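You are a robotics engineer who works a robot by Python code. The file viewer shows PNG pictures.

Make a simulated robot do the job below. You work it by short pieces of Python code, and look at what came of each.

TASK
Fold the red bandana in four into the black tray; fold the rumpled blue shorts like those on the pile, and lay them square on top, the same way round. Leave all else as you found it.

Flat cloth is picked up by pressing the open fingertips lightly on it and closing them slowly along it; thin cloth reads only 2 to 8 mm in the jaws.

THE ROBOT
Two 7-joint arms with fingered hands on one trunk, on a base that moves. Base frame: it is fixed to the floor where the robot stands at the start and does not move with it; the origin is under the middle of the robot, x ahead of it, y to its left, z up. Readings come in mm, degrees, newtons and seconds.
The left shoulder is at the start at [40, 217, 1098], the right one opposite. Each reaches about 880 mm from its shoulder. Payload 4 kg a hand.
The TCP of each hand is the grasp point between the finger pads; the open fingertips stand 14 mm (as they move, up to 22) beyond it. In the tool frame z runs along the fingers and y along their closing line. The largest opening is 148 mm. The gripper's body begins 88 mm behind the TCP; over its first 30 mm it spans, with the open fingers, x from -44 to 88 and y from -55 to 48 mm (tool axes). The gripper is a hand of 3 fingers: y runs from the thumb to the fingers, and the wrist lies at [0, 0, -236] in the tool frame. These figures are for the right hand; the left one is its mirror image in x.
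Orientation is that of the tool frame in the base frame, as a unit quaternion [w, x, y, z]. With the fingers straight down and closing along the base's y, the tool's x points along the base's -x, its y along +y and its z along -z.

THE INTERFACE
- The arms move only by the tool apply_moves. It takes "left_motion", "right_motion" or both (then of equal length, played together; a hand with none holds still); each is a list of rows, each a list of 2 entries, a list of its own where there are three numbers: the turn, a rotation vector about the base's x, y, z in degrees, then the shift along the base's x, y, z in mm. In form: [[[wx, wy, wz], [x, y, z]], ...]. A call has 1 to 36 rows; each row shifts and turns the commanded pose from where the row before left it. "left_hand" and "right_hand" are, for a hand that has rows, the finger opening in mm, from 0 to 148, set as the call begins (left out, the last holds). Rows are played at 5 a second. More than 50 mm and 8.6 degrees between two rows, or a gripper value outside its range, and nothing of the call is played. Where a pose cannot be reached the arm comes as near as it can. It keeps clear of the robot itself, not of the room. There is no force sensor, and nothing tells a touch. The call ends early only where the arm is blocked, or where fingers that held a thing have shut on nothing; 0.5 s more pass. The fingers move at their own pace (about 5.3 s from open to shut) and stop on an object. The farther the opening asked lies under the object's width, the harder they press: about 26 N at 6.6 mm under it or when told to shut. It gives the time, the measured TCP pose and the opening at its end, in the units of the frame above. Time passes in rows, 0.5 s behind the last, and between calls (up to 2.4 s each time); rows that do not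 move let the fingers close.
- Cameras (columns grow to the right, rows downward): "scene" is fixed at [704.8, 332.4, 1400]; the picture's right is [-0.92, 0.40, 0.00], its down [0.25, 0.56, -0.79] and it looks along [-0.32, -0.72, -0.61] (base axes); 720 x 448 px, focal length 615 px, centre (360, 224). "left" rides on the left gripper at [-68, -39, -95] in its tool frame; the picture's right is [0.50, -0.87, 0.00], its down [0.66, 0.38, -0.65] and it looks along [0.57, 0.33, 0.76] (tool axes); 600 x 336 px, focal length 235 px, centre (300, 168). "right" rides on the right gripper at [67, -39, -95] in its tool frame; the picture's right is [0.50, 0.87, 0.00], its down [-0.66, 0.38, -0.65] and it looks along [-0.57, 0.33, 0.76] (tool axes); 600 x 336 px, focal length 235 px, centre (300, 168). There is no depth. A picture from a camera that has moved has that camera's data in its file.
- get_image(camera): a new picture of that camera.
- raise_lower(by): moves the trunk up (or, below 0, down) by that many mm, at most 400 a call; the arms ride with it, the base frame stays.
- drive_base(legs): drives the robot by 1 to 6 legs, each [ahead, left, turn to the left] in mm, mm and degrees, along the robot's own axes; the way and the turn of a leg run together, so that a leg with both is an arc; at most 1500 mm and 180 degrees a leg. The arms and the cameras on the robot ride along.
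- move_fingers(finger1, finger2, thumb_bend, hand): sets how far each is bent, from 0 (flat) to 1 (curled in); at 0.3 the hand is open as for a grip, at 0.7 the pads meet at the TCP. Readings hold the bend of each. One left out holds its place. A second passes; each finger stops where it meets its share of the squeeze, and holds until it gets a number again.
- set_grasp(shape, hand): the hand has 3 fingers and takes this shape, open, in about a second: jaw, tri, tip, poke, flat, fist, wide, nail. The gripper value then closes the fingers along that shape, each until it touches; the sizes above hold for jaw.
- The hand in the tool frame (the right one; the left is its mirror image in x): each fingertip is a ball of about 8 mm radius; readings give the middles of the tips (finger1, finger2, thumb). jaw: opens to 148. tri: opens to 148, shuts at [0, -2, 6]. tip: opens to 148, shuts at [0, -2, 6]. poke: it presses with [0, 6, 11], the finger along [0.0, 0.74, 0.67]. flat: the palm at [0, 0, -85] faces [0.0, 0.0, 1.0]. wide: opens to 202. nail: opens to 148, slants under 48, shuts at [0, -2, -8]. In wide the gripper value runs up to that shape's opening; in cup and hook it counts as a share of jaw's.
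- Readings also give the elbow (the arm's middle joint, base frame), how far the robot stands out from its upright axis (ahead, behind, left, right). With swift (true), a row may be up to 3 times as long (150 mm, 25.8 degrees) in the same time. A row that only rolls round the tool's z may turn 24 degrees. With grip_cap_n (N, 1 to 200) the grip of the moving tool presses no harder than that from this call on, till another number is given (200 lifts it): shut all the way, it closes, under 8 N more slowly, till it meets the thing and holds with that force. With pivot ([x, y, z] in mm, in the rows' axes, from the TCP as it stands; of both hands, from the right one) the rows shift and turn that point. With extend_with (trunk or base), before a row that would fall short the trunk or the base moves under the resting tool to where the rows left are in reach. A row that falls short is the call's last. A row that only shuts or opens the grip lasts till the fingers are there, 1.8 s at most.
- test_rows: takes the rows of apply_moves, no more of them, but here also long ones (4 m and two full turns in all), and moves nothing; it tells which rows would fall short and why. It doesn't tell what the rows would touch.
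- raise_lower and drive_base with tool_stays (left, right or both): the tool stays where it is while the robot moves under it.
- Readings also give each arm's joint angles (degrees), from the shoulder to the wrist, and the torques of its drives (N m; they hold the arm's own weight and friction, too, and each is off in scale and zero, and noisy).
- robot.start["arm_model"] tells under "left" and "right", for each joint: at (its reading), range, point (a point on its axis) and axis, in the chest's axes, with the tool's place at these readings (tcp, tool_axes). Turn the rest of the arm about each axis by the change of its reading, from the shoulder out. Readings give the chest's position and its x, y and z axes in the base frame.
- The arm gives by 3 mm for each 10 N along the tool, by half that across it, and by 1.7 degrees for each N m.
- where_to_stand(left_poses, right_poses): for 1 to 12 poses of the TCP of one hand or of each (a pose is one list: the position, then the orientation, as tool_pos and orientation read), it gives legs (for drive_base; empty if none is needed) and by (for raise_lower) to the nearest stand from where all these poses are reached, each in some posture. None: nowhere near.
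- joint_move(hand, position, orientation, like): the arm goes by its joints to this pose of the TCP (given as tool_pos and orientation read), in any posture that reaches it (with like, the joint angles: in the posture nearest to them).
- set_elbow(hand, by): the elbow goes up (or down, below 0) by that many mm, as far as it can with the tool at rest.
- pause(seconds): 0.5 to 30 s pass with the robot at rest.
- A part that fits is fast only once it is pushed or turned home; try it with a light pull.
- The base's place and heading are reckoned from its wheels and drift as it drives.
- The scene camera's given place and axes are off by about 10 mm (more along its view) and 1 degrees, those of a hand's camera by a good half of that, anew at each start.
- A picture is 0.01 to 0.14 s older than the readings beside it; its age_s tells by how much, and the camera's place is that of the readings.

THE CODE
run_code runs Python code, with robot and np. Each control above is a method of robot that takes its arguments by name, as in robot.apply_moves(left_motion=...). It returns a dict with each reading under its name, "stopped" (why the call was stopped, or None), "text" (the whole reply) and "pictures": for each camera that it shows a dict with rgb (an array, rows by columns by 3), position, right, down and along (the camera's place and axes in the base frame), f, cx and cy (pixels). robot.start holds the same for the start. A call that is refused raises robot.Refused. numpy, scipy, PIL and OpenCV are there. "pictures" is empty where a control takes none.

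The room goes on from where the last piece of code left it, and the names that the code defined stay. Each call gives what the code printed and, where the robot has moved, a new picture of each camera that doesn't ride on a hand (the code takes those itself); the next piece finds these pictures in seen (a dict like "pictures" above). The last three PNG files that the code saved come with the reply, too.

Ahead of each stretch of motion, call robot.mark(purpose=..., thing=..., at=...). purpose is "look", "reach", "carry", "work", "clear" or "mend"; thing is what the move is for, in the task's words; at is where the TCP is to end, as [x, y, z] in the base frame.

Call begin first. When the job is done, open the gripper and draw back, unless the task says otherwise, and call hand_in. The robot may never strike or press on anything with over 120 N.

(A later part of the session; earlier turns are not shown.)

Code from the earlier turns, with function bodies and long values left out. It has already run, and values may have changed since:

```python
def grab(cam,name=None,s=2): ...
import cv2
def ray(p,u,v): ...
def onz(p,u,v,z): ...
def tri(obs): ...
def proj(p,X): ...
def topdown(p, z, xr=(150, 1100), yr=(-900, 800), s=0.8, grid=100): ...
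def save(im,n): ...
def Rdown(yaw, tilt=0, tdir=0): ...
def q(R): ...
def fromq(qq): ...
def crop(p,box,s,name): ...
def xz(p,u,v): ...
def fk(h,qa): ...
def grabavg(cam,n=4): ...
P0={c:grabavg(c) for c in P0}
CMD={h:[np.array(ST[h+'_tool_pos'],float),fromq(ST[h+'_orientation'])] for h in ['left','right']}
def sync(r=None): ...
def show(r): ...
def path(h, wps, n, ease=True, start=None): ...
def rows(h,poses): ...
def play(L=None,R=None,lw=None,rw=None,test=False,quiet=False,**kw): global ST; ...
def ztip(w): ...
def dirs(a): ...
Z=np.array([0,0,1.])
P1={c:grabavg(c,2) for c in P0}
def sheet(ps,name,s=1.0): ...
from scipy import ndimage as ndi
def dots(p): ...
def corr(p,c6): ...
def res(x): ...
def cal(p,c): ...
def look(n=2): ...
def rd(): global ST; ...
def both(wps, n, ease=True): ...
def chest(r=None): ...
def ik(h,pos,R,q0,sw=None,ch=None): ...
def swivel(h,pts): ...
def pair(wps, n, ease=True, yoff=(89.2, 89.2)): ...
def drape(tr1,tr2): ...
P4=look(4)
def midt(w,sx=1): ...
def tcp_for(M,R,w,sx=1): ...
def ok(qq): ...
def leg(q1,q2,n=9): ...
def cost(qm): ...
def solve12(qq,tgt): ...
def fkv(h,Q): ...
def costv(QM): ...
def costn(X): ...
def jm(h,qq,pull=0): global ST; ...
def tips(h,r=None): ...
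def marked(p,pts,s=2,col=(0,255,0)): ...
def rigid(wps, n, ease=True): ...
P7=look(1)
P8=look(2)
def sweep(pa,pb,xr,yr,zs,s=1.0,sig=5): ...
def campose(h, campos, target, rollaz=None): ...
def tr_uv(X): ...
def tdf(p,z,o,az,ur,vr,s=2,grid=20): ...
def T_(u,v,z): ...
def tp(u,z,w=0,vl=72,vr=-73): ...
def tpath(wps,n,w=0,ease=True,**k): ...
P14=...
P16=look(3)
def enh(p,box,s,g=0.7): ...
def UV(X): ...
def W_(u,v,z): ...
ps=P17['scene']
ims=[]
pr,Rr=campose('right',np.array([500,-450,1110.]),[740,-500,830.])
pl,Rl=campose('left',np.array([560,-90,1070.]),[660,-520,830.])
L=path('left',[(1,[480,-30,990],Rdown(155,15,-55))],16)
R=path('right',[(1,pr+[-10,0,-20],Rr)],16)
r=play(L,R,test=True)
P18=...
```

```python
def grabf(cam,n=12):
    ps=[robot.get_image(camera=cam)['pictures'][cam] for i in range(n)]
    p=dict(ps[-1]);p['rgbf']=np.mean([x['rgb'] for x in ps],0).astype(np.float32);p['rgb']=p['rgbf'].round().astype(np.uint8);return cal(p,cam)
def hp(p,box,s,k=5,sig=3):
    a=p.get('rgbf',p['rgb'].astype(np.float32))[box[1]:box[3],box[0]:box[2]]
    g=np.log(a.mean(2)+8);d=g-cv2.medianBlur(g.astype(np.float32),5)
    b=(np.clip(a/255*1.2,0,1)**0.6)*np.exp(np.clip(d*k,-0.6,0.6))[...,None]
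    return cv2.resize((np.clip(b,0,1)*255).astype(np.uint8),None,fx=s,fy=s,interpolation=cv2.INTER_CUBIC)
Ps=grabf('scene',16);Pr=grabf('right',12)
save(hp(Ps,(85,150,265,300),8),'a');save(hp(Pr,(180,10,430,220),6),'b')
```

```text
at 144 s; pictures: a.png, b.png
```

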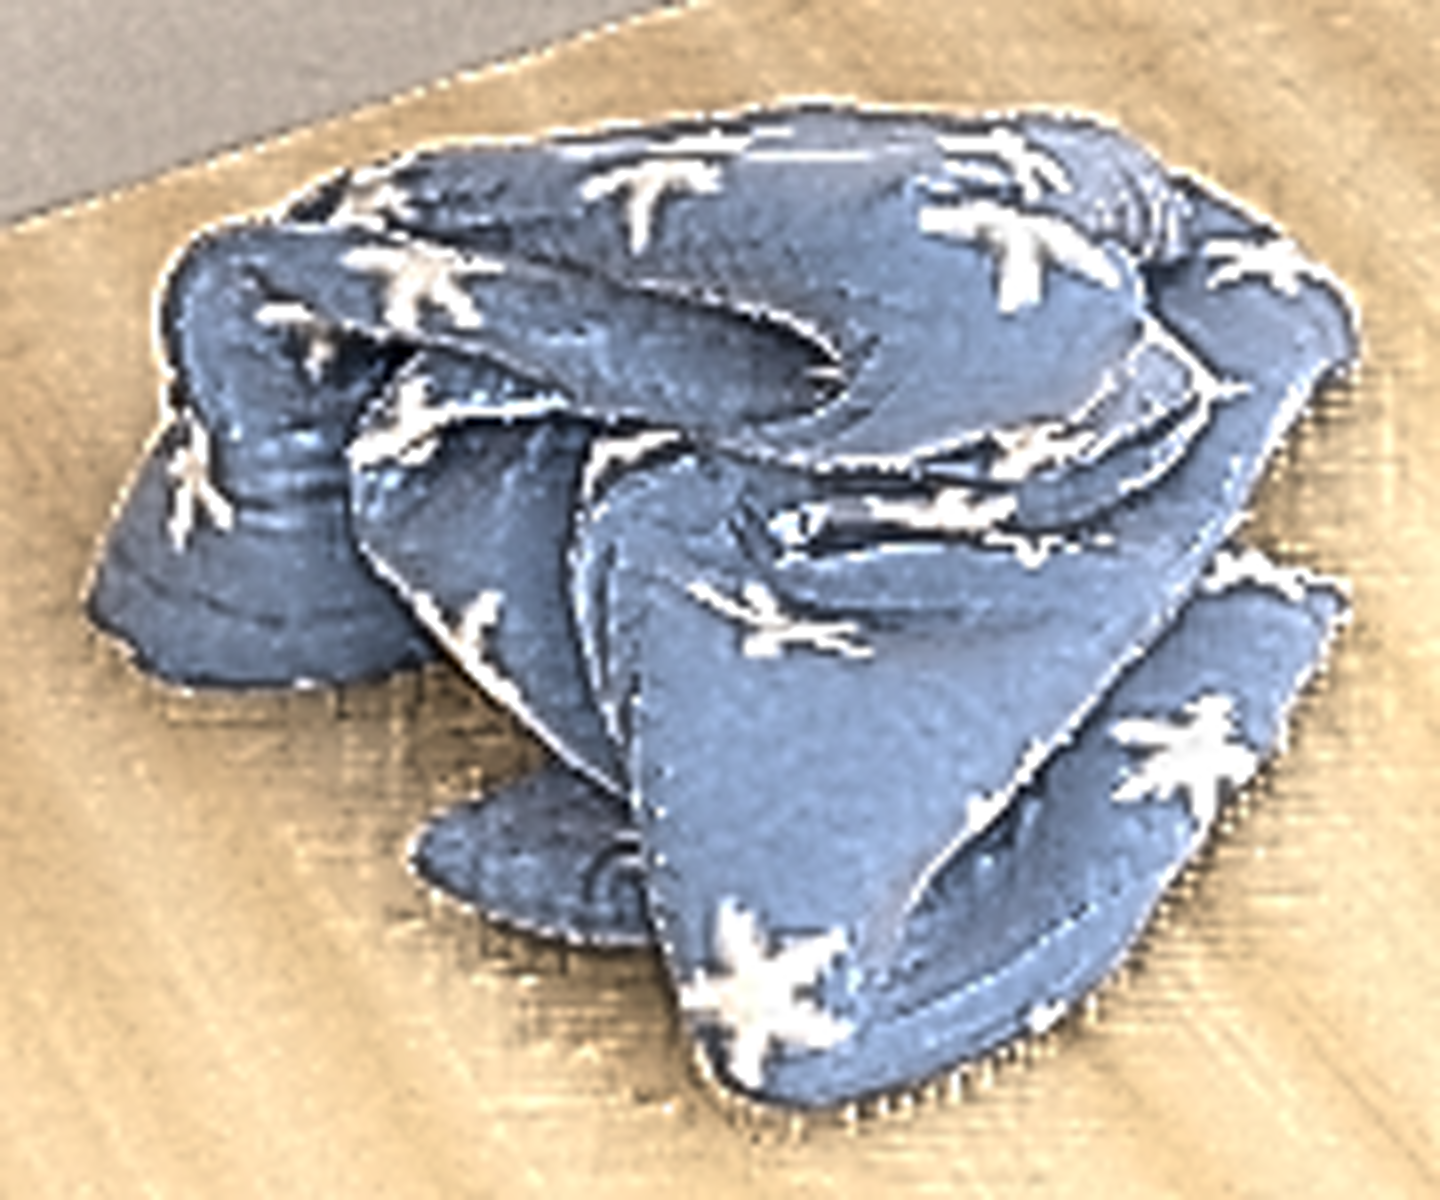

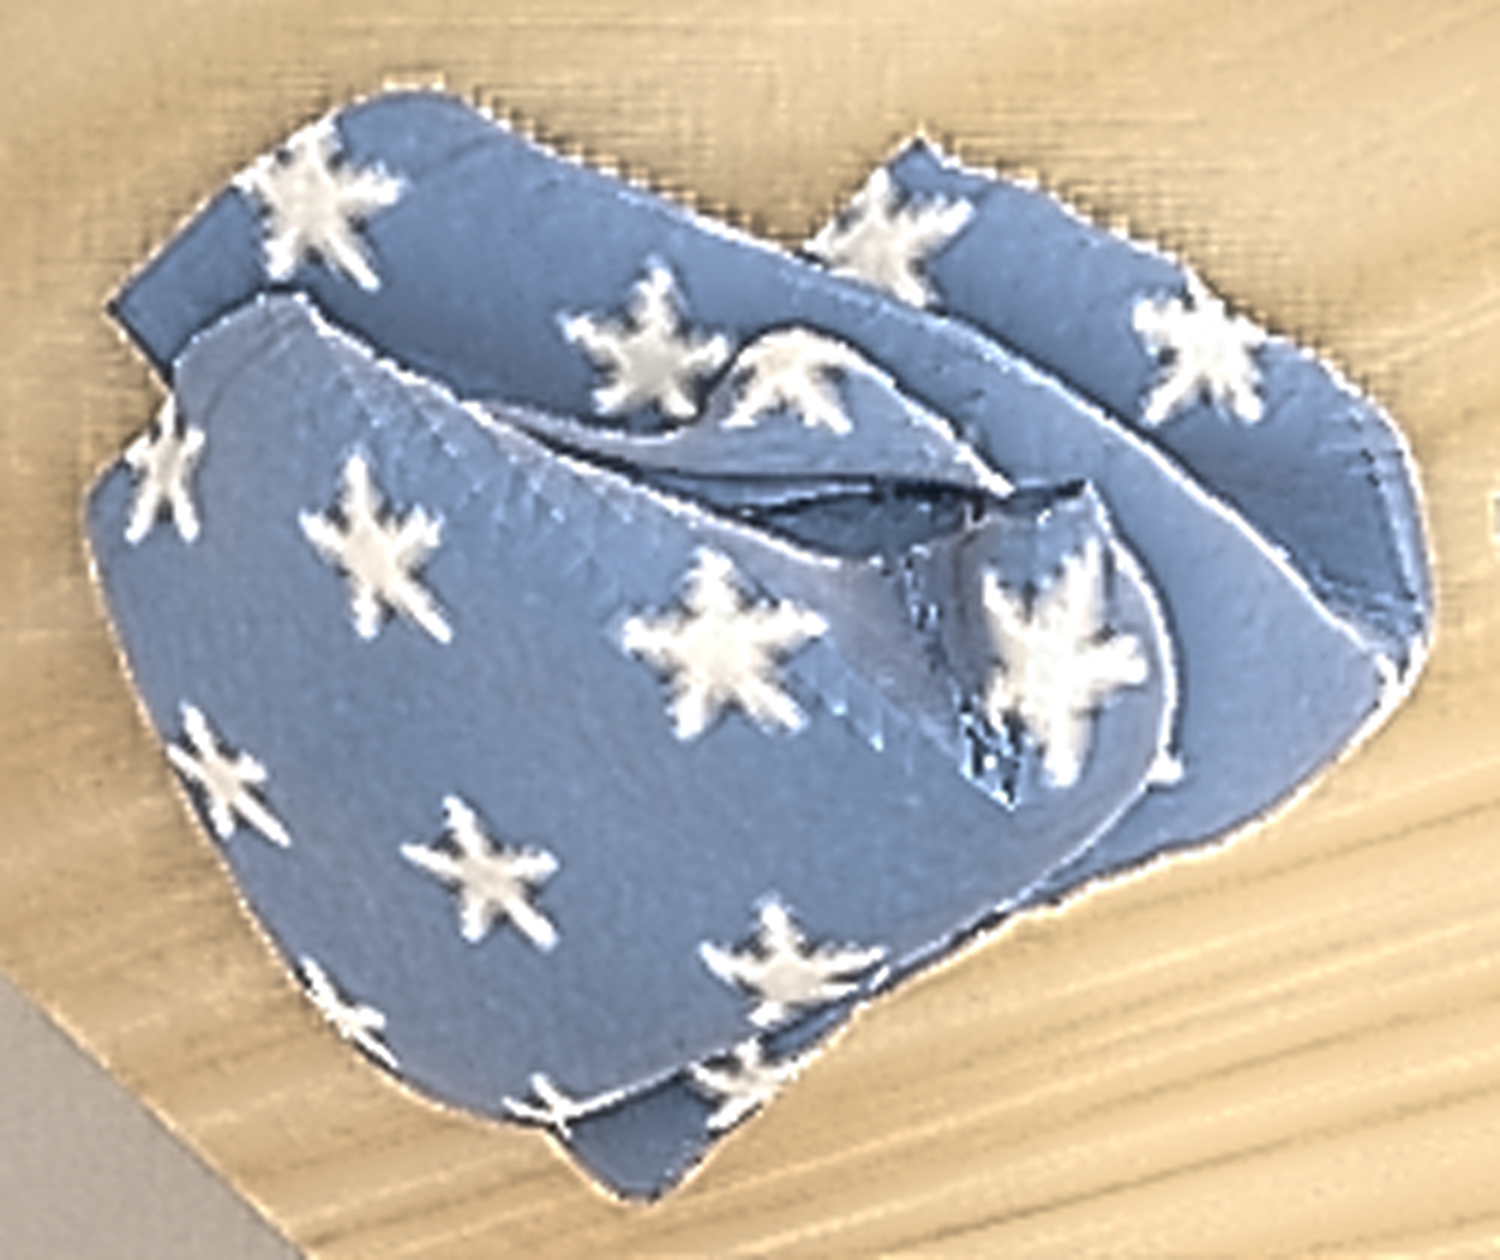

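```python
pr0=cal(P0['right'],'right')
def starc(p,u,v,r=7):
    a=p['rgb'].astype(float);y0,x0=int(v)-r,int(u)-r;w=a[y0:y0+2*r+1,x0:x0+2*r+1,0];w=np.clip(w-(w.min()+w.max())/2,0,None)
    cy,cx=ndi.center_of_mass(w);return x0+cx+0.5,y0+cy+0.5
old=[(168,202),(212,206),(198,236),(244,241),(228,159),(252,192),(301,217)]
new=[(215,775),(375,550),(480,875),(720,650),(310,205),(650,350),(1205,360)]
for o,n in zip(old,new):
    a=starc(pr0,*o,10);b=starc(Pr,n[0]/6+180,n[1]/6+10,13);print(tri([(pr0,*a),(Pr,*b)]))
print('3 views',tri([(pr0,*starc(pr0,301,217,10)),(Ps,*starc(Ps,1185/8+85,760/8+150,10))]),tri([(Pr,*starc(Pr,1205/6+180,360/6+10,12)),(Ps,*starc(Ps,1185/8+85,760/8+150,10))]))
print('corner',UV(onz(P18['left'],161,222.6,800)))
print('lobe',tri([(Ps,95.6,225),(Pr,286.7,210)]),tri([(Ps,95.6,225),(pr0,140+295/6,130+835/6)]))
for uv in ((85,600),(170,690),(300,688),(420,660),(410,855),(520,930),(640,945)): print(uv,onz(Ps,uv[0]/8+85,uv[1]/8+150,806).round(0))
```

```text
(array([ 625.3, -581.3,  849. ]), [2.1, 2.1])
(array([ 577.8, -525.7,  867.1]), [0.8, 0.8])
(array([ 639.3, -524.8,  877.9]), [0.9, 0.9])
(array([ 590.5, -469.4,  895.4]), [1.2, 1.2])
(array([ 532.8, -530. ,  815.4]), [1.7, 1.7])
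(array([ 566.7, -477.2,  827. ]), [1.5, 1.5])
(array([ 590.2, -375.1,  815.8]), [2.0, 2.0])
3 views (array([ 591.2, -372.9,  815. ]), [0.9, 0.9]) (array([ 591.8, -376.2,  813.3]), [0.4, 0.4])
corner [ 309. -848.  800.]
lobe (array([ 784.3, -525.7,  818.5]), [19.0, 19.0]) (array([ 780.5, -497.1,  841.7]), [20.9, 20.9])
(85, 600) [ 775. -515.  806.]
(170, 690) [ 763. -480.  806.]
(300, 688) [ 740. -471.  806.]
(420, 660) [ 718. -471.  806.]
(410, 855) [ 727. -414.  806.]
(520, 930) [ 712. -386.  806.]
(640, 945) [ 693. -373.  806.]
at 144 s; pictures: none, as the robot has not moved
```

```python
R=path('right',[(1,[800,-490,990],Rdown(135,25,-12))],28)
r=play(None,R,test=True)
if 'every row' in r['text']:
    robot.mark(purpose='reach',thing='blue shorts',at=[800,-490,990])
    play(None,R,rw=120)
    Pr2=grabf('right',8)
    save(enh(Pr2,(100,0,500,336),3,0.7),'a');save(hp(Pr2,(150,60,450,300),5,3),'b')
```

```text
right_motion 28 max step 10.7 8.0
every row is in reach
right fingertips at the last pose, as now bent (base frame): [[820.0, -566.0, 999.0], [735.0, -472.0, 951.0], [854.0, -435.0, 1002.0]]
t 151.0 stopped None base [50.5, -114.5, -0.0] chest [60.1, -118.1, 1098.2]
left [480.0, -30.2, 989.4] err [ 0.  -0.2 -0.6] rot [0.3 0.1 0.3] w 140.8 [0.32, 0.32, 0.32] tips [[-68.2, 38.3, 6.2], [66.6, 38.1, 5.7], [0.3, -77.7, 5.6]]
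   q [102.8, 36.3, -81.5, 121.6, -113.1, 103.3, 120.0] tau [15.65, -1.47, 5.71, -2.22, -0.14, -0.15, 0.04] elb [398.0, 291.0, 1173.0]
right [801.2, -490.5, 989.9] err [ 1.2 -0.5 -0.1] rot [0.2 0.  0. ] w 118.0 [0.38, 0.38, 0.38] tips [[58.8, 33.9, 5.6], [-59.1, 33.3, 5.8], [0.1, -67.7, 6.1]]
   q [108.0, 27.3, -117.8, 38.4, -96.4, 79.5, -58.5] tau [18.0, -2.32, 2.29, -2.18, -0.36, -0.21, 0.1] elb [419.0, -478.0, 1190.0]
at 151 s; pictures: scene, a.png, b.png
```

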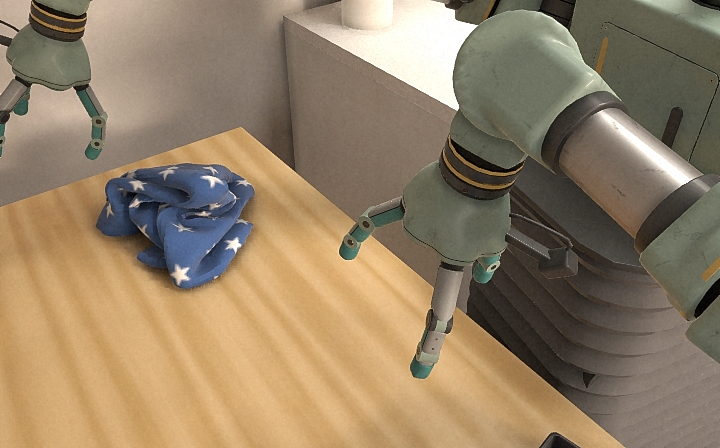

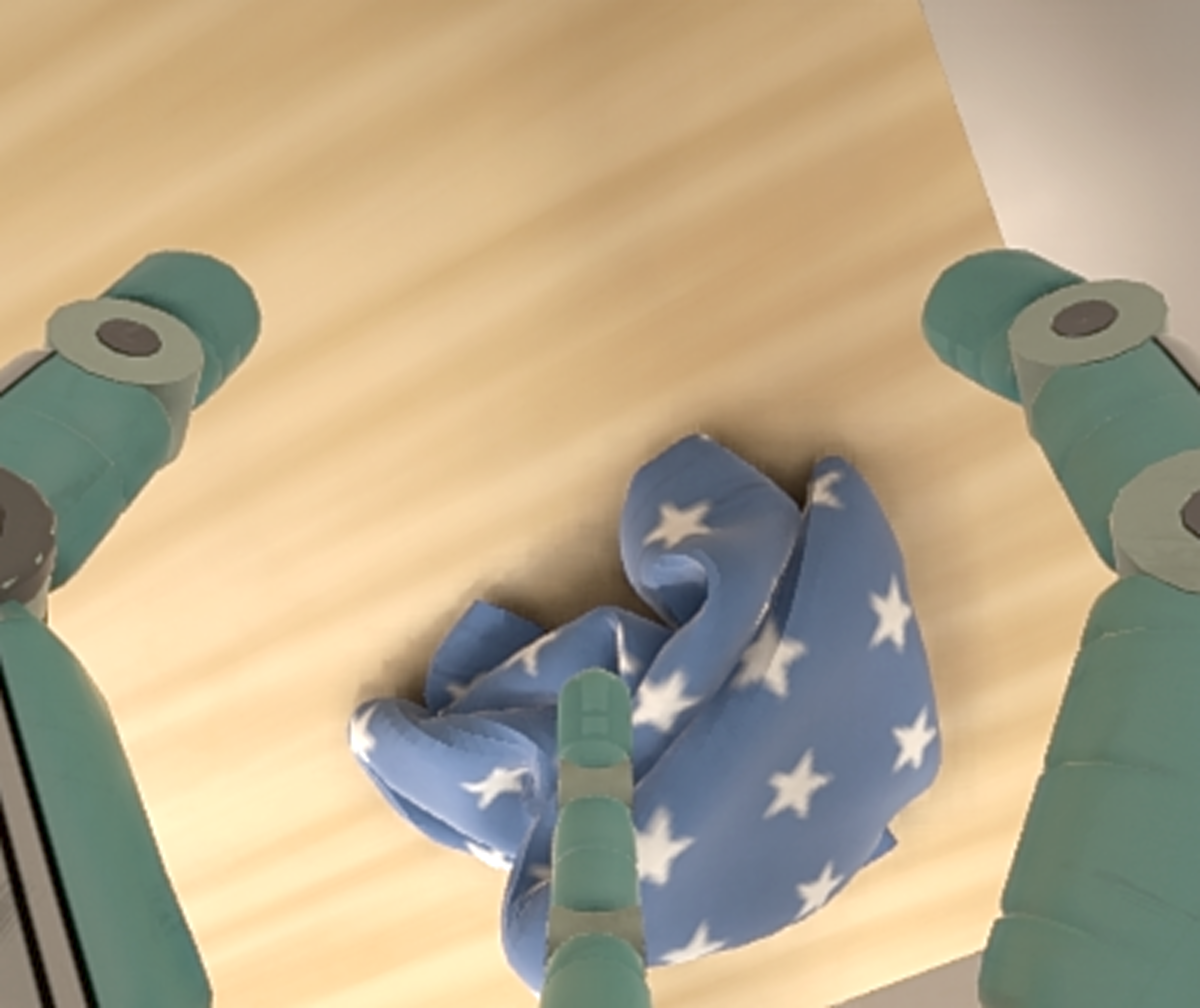

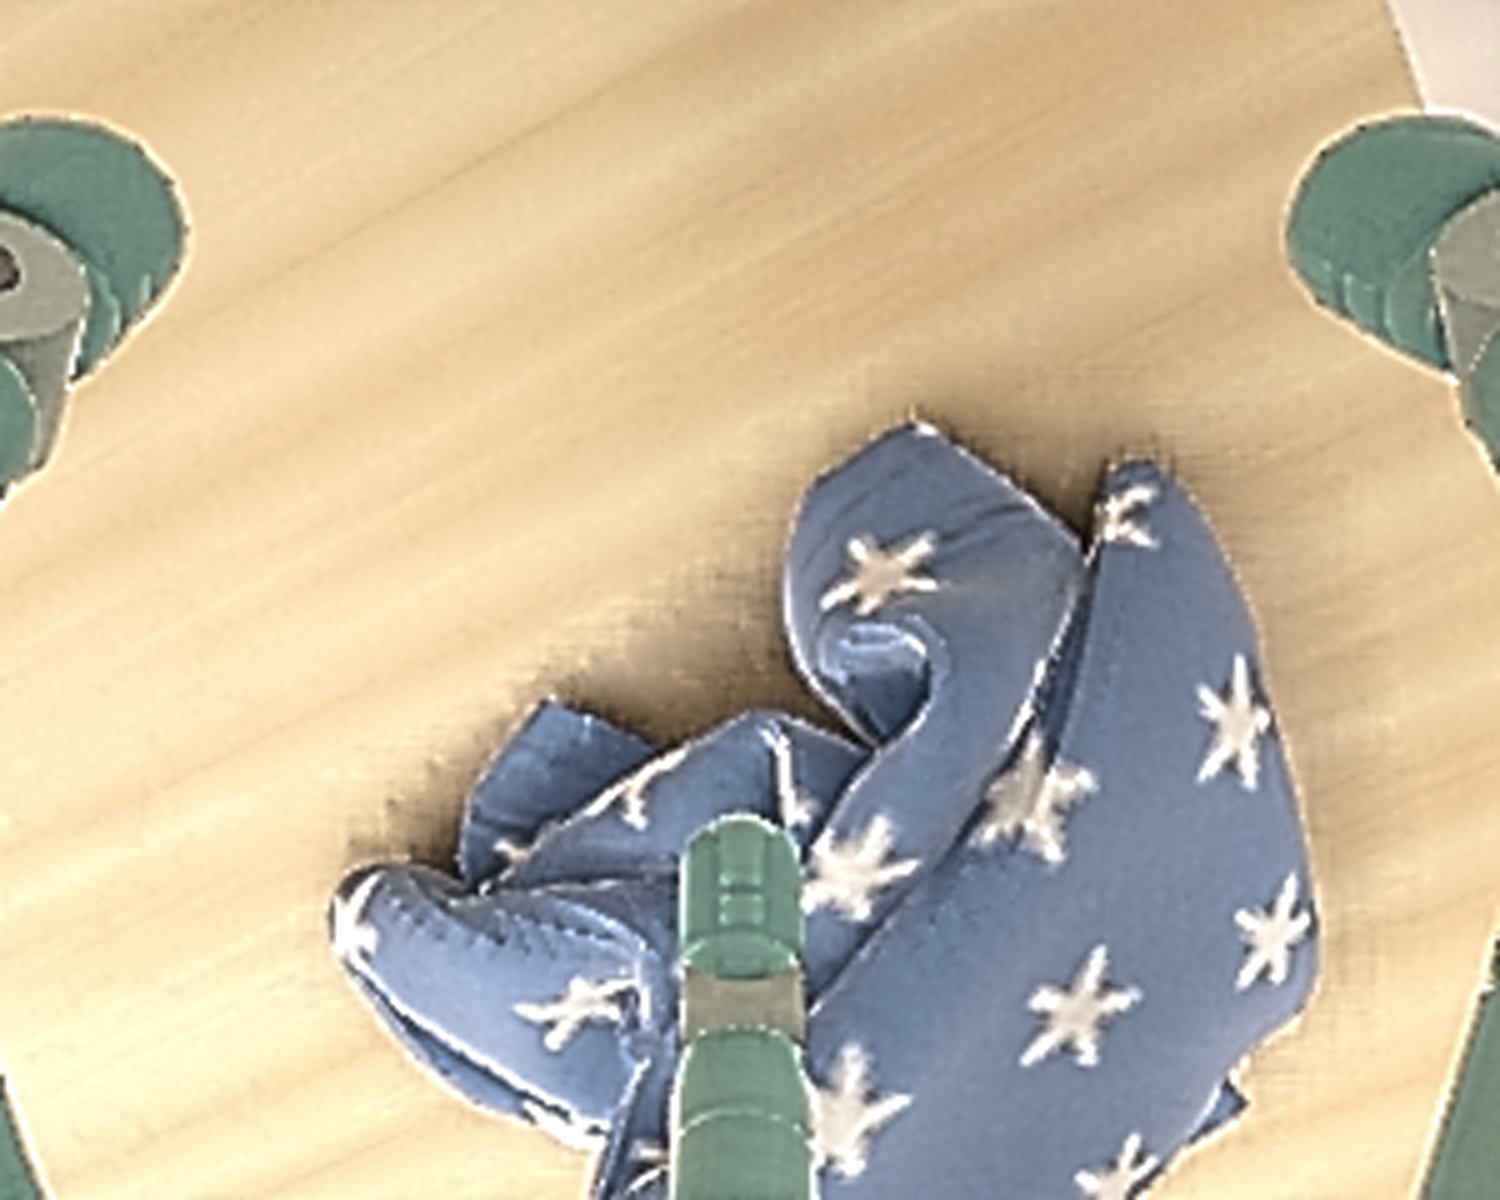

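```python
S8=lambda u,v:(Ps,u/8+85,v/8+150)
R5=lambda u,v:(Pr2,u/5+150,v/5+60)
R6=lambda u,v:(Pr,u/6+180,v/6+10)
print('c1',tri([S8(85,600),R5(915,420)]),'c2',tri([S8(410,855),R5(548,700)]))
print('star1',tri([S8(195,485),R5(880,575)]),'ridge star',tri([S8(425,285),R5(855,870)]))
print('ridge top',tri([S8(215,235),R5(935,660)]),tri([R6(640,1200),R5(1135,462)]),tri([R6(640,1200),R5(1090,545)]))
print('edge',tri([S8(170,690),R5(808,490)]),tri([S8(300,688),R5(785,610)]))
print('side',tri([S8(165,400),R5(1030,500)]),tri([S8(160,320),R5(1085,560)]))
print('c2 edge',tri([S8(560,940),R5(465,830)]),tri([S8(530,770),R5(655,748)]))
print('mid fold',tri([S8(350,450),R5(765,715)]),tri([S8(470,640),R5(640,785)]))
save(np.hstack([topdown(p,815,(560,820),(-640,-330),2.6,20) for p in (Pr2,Ps)]),'a')
```

```text
c1 (array([ 773.2, -523.3,  801. ]), [2.4, 2.4]) c2 (array([ 724.8, -408.5,  811.6]), [2.6, 2.6])
star1 (array([ 746.1, -503.7,  835.4]), [3.4, 3.4]) ridge star (array([ 697.5, -482.4,  882.3]), [3.4, 3.4])
ridge top (array([ 735.2, -511.1,  881. ]), [1.7, 1.7]) (array([ 764.5, -544.3,  860.7]), [17.9, 17.9]) (array([ 751.4, -535.7,  869.7]), [12.4, 12.4])
edge (array([ 761.2, -491.3,  798.6]), [2.4, 2.4]) (array([ 735. , -476.5,  804.9]), [5.8, 5.8])
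side (array([ 751.2, -544.4,  828. ]), [1.3, 1.3]) (array([ 743.9, -549.4,  845.7]), [6.0, 6.0])
c2 edge (array([ 699.3, -374.5,  814.9]), [7.4, 7.4]) (array([ 701.5, -431.8,  806.1]), [2.8, 2.8])
mid fold (array([ 721.2, -470.7,  855.5]), [1.2, 1.2]) (array([ 706.1, -432.2,  837.6]), [2.3, 2.3])
at 151 s; pictures: a.png
```

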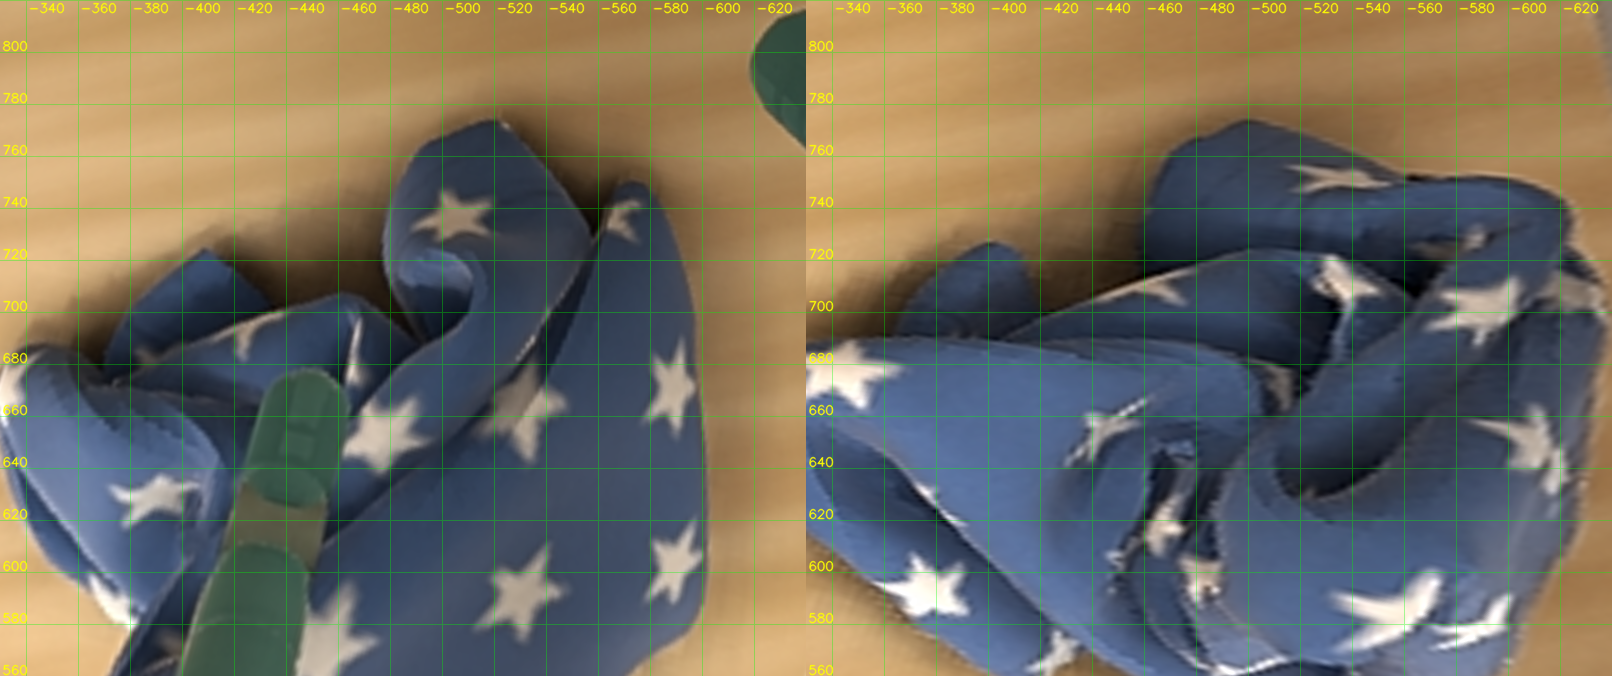

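```python
def mid12(w): return np.array([0,4+w/4,6.])
ff,ll=dirs(-15);c1=np.array([773,-523,0.])
RG=Rdown(75,22,-15)
Mg=c1-ff*24+ll*3+Z*822
pg=Mg-RG.apply(mid12(88))
R=path('right',[(0.6,pg+Z*80+ff*18,RG),(1,pg+Z*4+ff*2,RG)],16)
r=play(None,R,test=True)
if 'every row' in r['text']:
    robot.mark(purpose='reach',thing='blue shorts',at=[float(x) for x in pg])
    play(None,R,rw=88)
    print(tips('right').round())
    P19=look(3);save(marked(P19['right'],[c1+Z*802]),'a');save(enh(P19['scene'],(0,60,300,320),4,0.8),'b')
```

```text
right_motion 16 max step 13.3 7.9
every row is in reach
right fingertips at the last pose, as now bent (base frame): [[731.0, -570.0, 823.0], [761.0, -456.0, 823.0], [837.0, -537.0, 861.0]]
t 154.6 stopped None base [50.5, -114.5, -0.0] chest [60.0, -118.3, 1098.2]
left [480.0, -30.3, 989.4] err [ 0.  -0.3 -0.6] rot [0.3 0.1 0.3] w 140.8 [0.32, 0.32, 0.32] tips [[-68.2, 38.3, 6.2], [66.6, 38.1, 5.7], [0.3, -77.7, 5.6]]
   q [102.8, 36.3, -81.5, 121.6, -113.1, 103.3, 120.0] tau [15.71, -1.47, 5.61, -2.18, -0.12, -0.16, 0.0] elb [398.0, 291.0, 1172.0]
right [774.0, -520.6, 841.0] err [ 0.4 -0.5 -0.3] rot [0.1 0.3 0.1] w 88.2 [0.46, 0.46, 0.46] tips [[44.8, 25.7, 6.6], [-45.3, 25.7, 6.0], [-0.8, -51.6, 6.5]]
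   q [95.8, 34.4, -115.8, 47.9, -100.2, 67.1, 11.1] tau [16.52, -1.11, 3.24, -1.83, -0.42, -0.3, 0.09] elb [411.0, -518.0, 1118.0]
[[ 742. -558.  825.]
 [ 765. -471.  826.]
 [ 823. -533.  854.]]
at 155 s; pictures: scene, a.png, b.png
```

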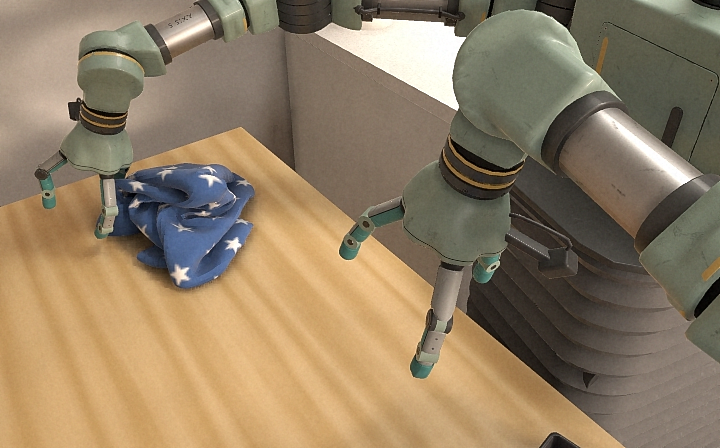

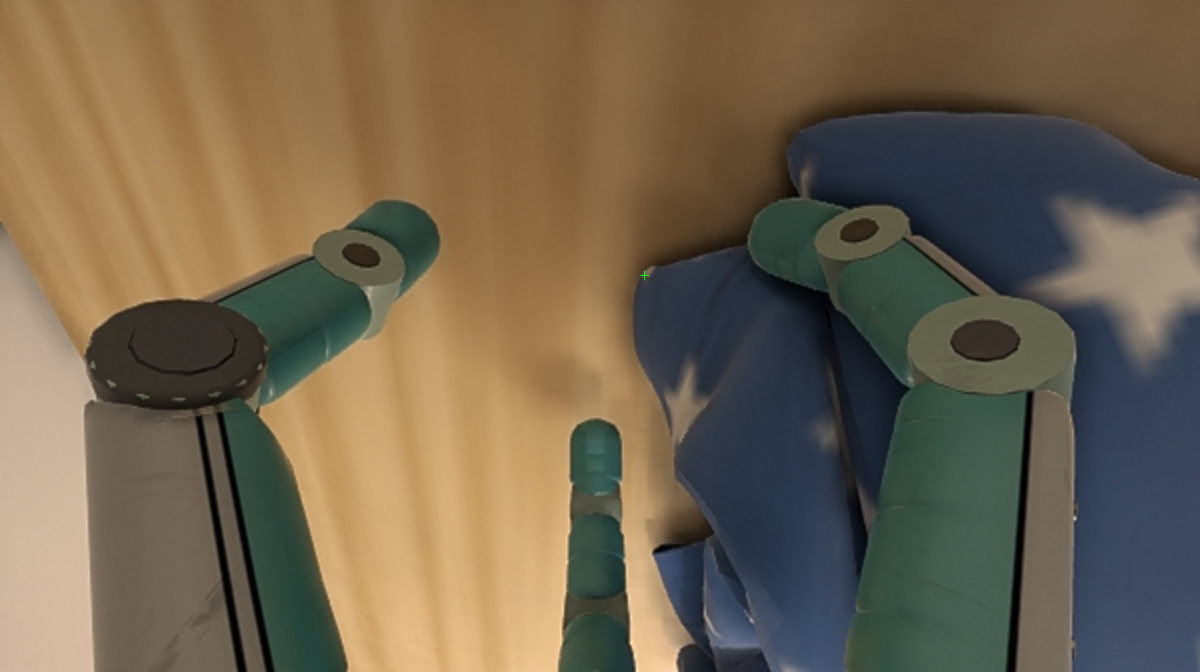

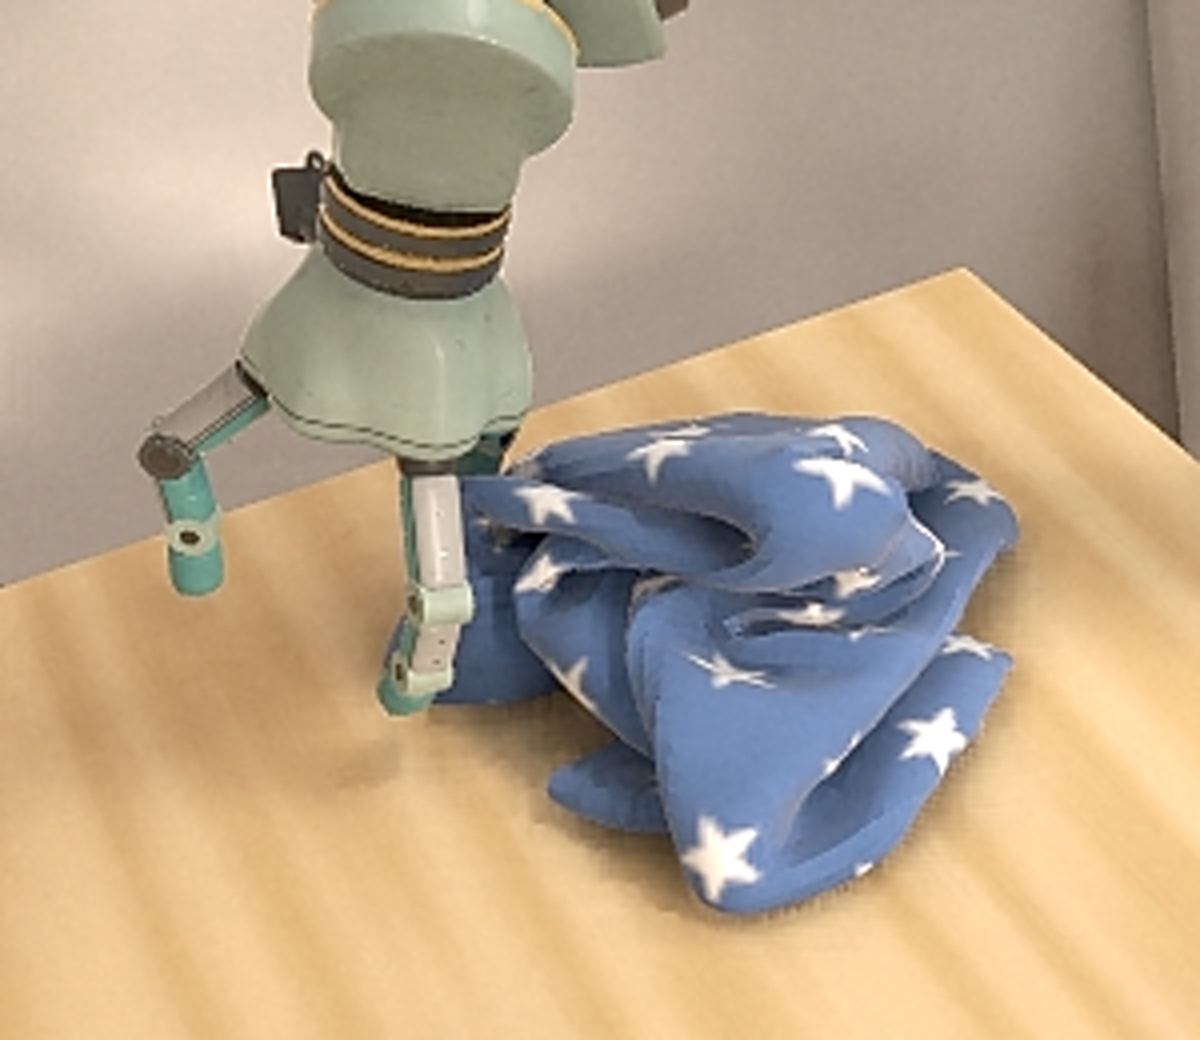

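```python
Mg2=c1-ff*28+ll*0+Z*820
ws=[max(0,88-5.6*(i+2)) for i in range(18)]
M0=Mg+Z*4+ff*2
R=[(M0+(Mg2-M0)*min(1,(i+1)/5)-RG.apply(mid12(w)),RG) for i,w in enumerate(ws)]
robot.mark(purpose='work',thing='blue shorts',at=[float(x) for x in R[-1][0]])
play(None,R,rw=0,grip_cap_n=20)
Pa=look(1)
R=path('right',[(1,CMD['right'][0]+Z*110+ff*10+ll*15)],8)
play(None,R)
P19=look(2);sheet([Pa['right'],P19['right']],'a',1.3);save(enh(P19['scene'],(0,20,330,320),3,0.8),'b')
```

```text
t 158.4 stopped None base [50.5, -114.5, -0.0] chest [59.7, -118.3, 1098.2]
left [480.0, -30.4, 989.4] err [ 0.  -0.4 -0.6] rot [0.3 0.1 0.3] w 140.8 [0.32, 0.32, 0.32] tips [[-68.2, 38.3, 6.2], [66.6, 38.1, 5.7], [0.3, -77.7, 5.6]]
   q [102.8, 36.3, -81.6, 121.6, -113.1, 103.3, 119.9] tau [15.7, -1.57, 5.6, -2.15, -0.12, -0.13, 0.01] elb [398.0, 291.0, 1172.0]
right [747.1, -516.7, 827.3] err [-0.3 -0.6  0.2] rot [0.  0.2 0. ] w 0.0 [0.66, 0.67, 0.7] tips [[12.6, 7.7, 6.8], [-10.0, 7.2, 7.0], [0.0, -3.7, 6.5]]
   q [97.1, 39.4, -117.5, 60.5, -104.9, 64.5, 20.9] tau [15.05, -2.1, 3.87, -1.74, -0.15, -0.05, 0.04] elb [393.0, -546.0, 1122.0]
t 161.1 stopped None base [50.5, -114.5, -0.0] chest [60.0, -118.4, 1098.2]
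left [480.0, -30.4, 989.4] err [ 0.  -0.4 -0.6] rot [0.3 0.1 0.2] w 140.8 [0.32, 0.32, 0.32] tips [[-68.2, 38.3, 6.2], [66.6, 38.1, 5.7], [0.3, -77.7, 5.6]]
   q [102.8, 36.3, -81.5, 121.6, -113.1, 103.3, 119.9] tau [15.79, -1.46, 5.7, -2.27, -0.14, -0.12, 0.01] elb [398.0, 291.0, 1172.0]
right [761.0, -505.1, 936.7] err [ 0.1 -0.9 -0.4] rot [0.2 0.2 0.1] w 0.0 [0.66, 0.67, 0.7] tips [[12.6, 7.7, 6.8], [-10.4, 7.8, 6.7], [0.0, -3.7, 6.5]]
   q [107.2, 36.1, -117.6, 55.7, -102.4, 76.9, 11.6] tau [17.7, -3.83, 4.21, -2.63, -0.4, -0.25, 0.01] elb [396.0, -528.0, 1178.0]
at 161 s; pictures: scene, a.png, b.png
```

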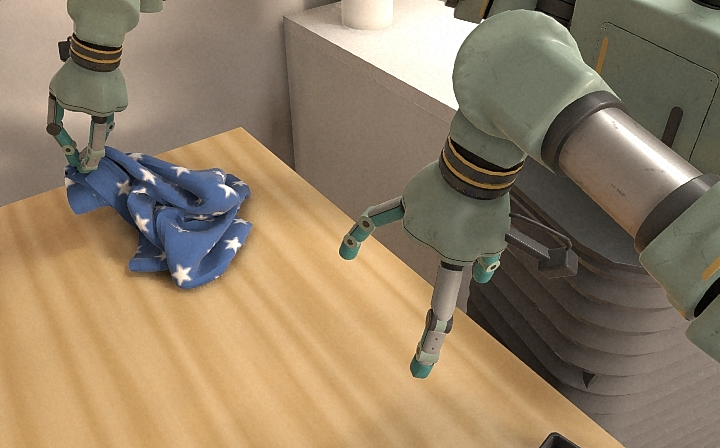

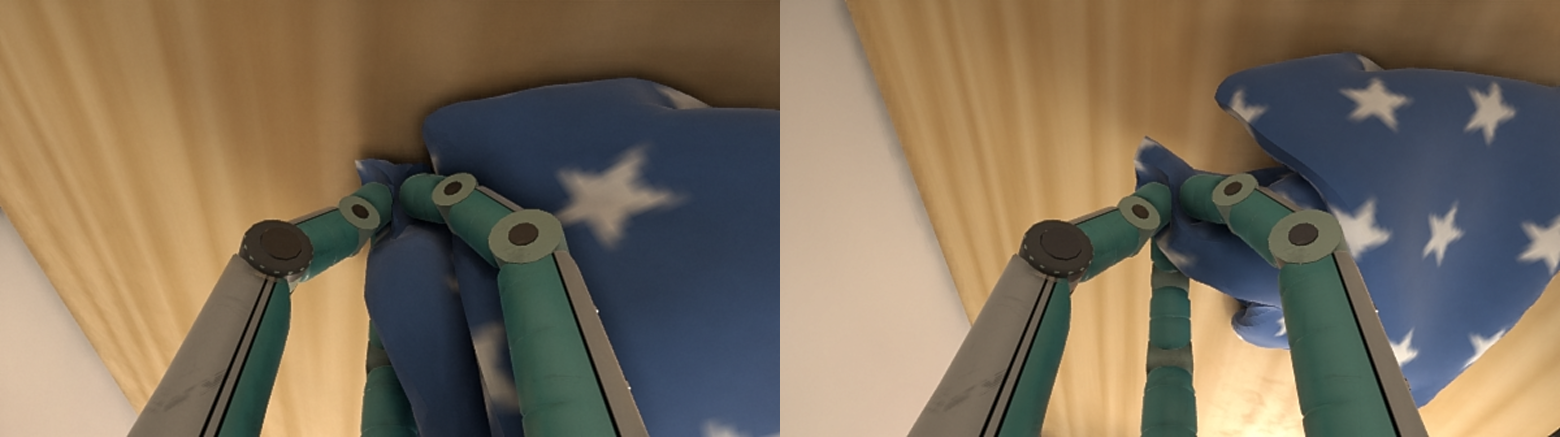

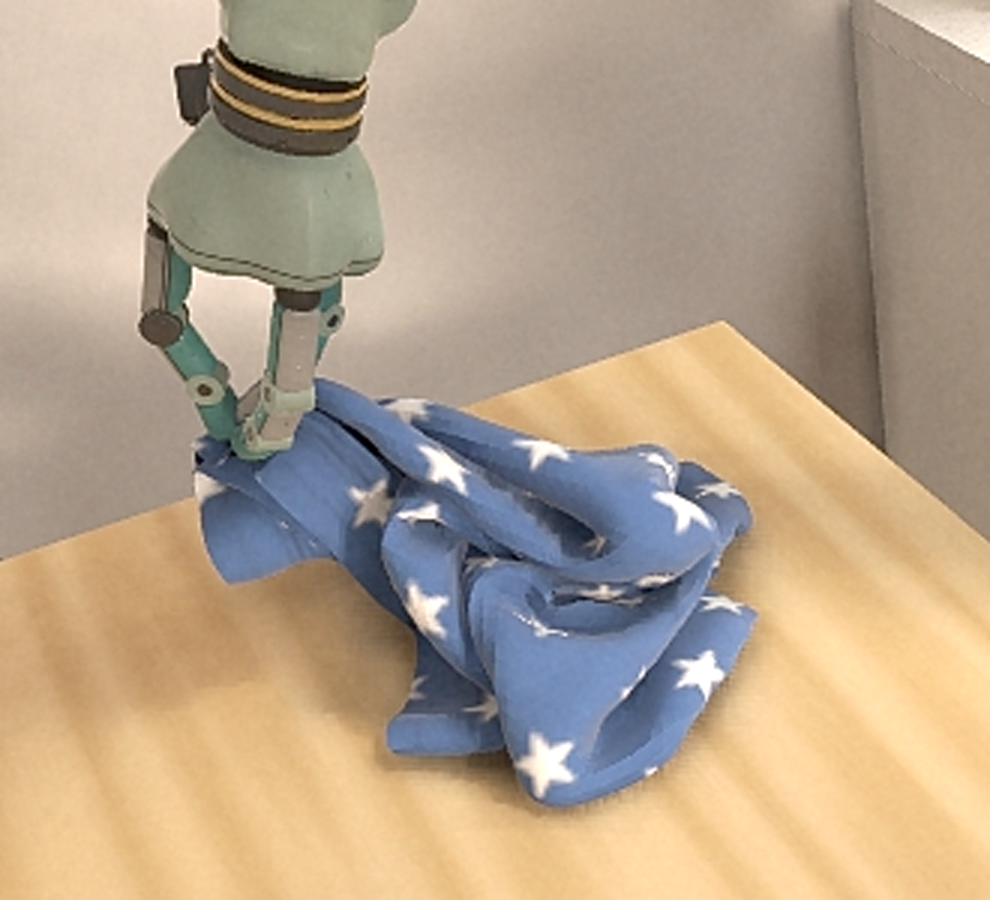

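```python
R=path('right',[(0.5,[720,-440,1050]),(1,[640,-330,1110],Rdown(125,35,10))],14)
L=path('left',[(1,[470,20,960],Rdown(155,25,-55))],14)
r=play(L,R,test=True)
if 'every row' in r['text']:
    robot.mark(purpose='carry',thing='blue shorts',at=[640,-330,1330])
    play(L,R,quiet=True)
    r=robot.raise_lower(by=220);ST=r
    for h in CMD: CMD[h][0]=CMD[h][0]+Z*220
    show(r)
    P20=look(3);sheet([P20['left'],P20['right']],'a',1.3);save(enh(P20['scene'],(0,0,480,448),2,0.8),'b')
```

```text
left_motion 14 max step 5.4 0.9
right_motion 14 max step 24.8 4.5
every row is in reach
left fingertips at the last pose, as now bent (base frame): [[395.0, 8.0, 938.0], [511.0, -41.0, 987.0], [506.0, 85.0, 938.0]]
right fingertips at the last pose, as now bent (base frame): [[646.0, -344.0, 1103.0], [635.0, -326.0, 1098.0], [647.0, -328.0, 1106.0]]
t 168.7 stopped None base [50.5, -114.5, -0.0] chest [60.5, -117.7, 1318.1]
left [470.2, 20.3, 1178.7] err [ 0.2  0.3 -1.3] rot [-0.   0.3 -0. ] w 140.8 [0.32, 0.32, 0.32] tips [[-68.2, 38.3, 6.2], [66.6, 38.1, 5.7], [0.3, -77.7, 5.6]]
   q [94.7, 52.1, -78.6, 132.8, -116.0, 91.5, 120.3] tau [13.92, -1.11, 5.64, -1.91, -0.08, -0.18, 0.03] elb [341.0, 369.0, 1345.0]
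right [641.6, -330.6, 1328.6] err [ 1.6 -0.6 -1.4] rot [-0.1  0.1 -0.1] w 0.0 [0.67, 0.67, 0.7] tips [[10.4, 9.1, 7.0], [-9.8, 7.1, 7.3], [0.0, -3.7, 6.5]]
   q [133.2, 42.2, -114.7, 101.9, -106.1, 77.1, 1.7] tau [13.38, -4.77, 6.12, -3.68, -0.7, -0.48, -0.01] elb [314.0, -560.0, 1507.0]
at 171 s; pictures: scene, a.png, b.png
```

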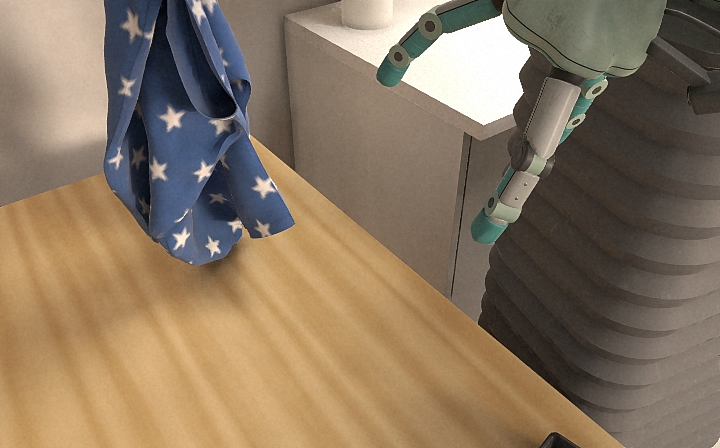

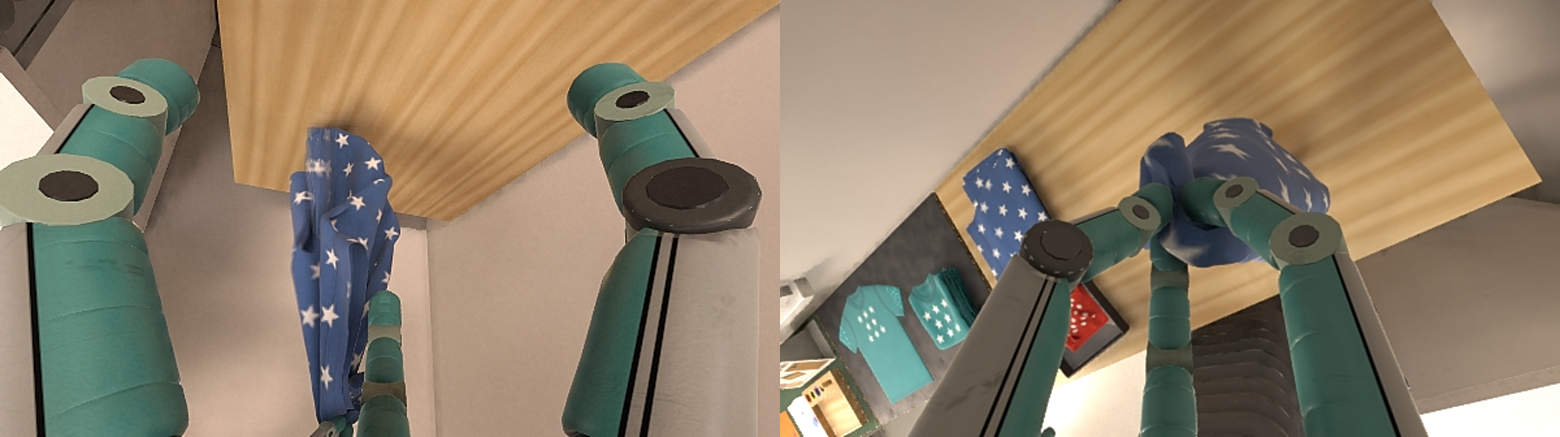

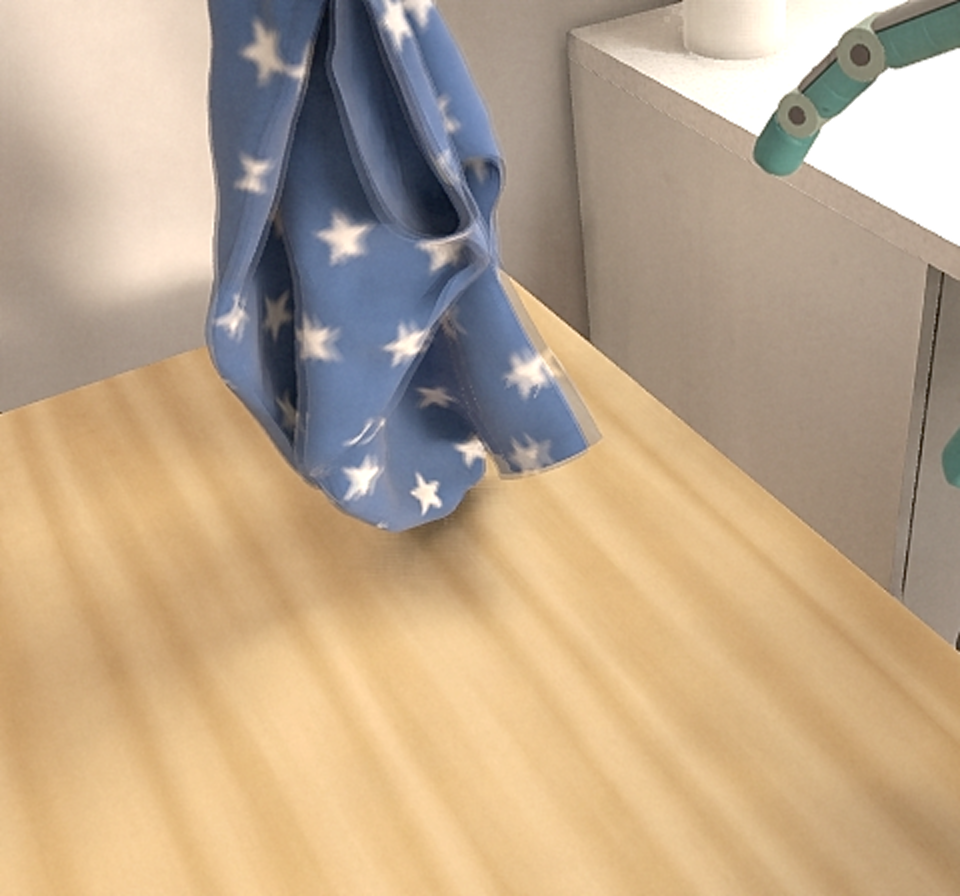

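```python
Ps=grabf('scene',6);Pl=grabf('left',6)
save(enh(Ps,(70,0,330,290),4,0.7),'a')
im=enh(Pl,(190,80,350,336),5,0.7);save(im[::-1,::-1].copy(),'b')
```

```text
at 172 s; pictures: a.png, b.png
```

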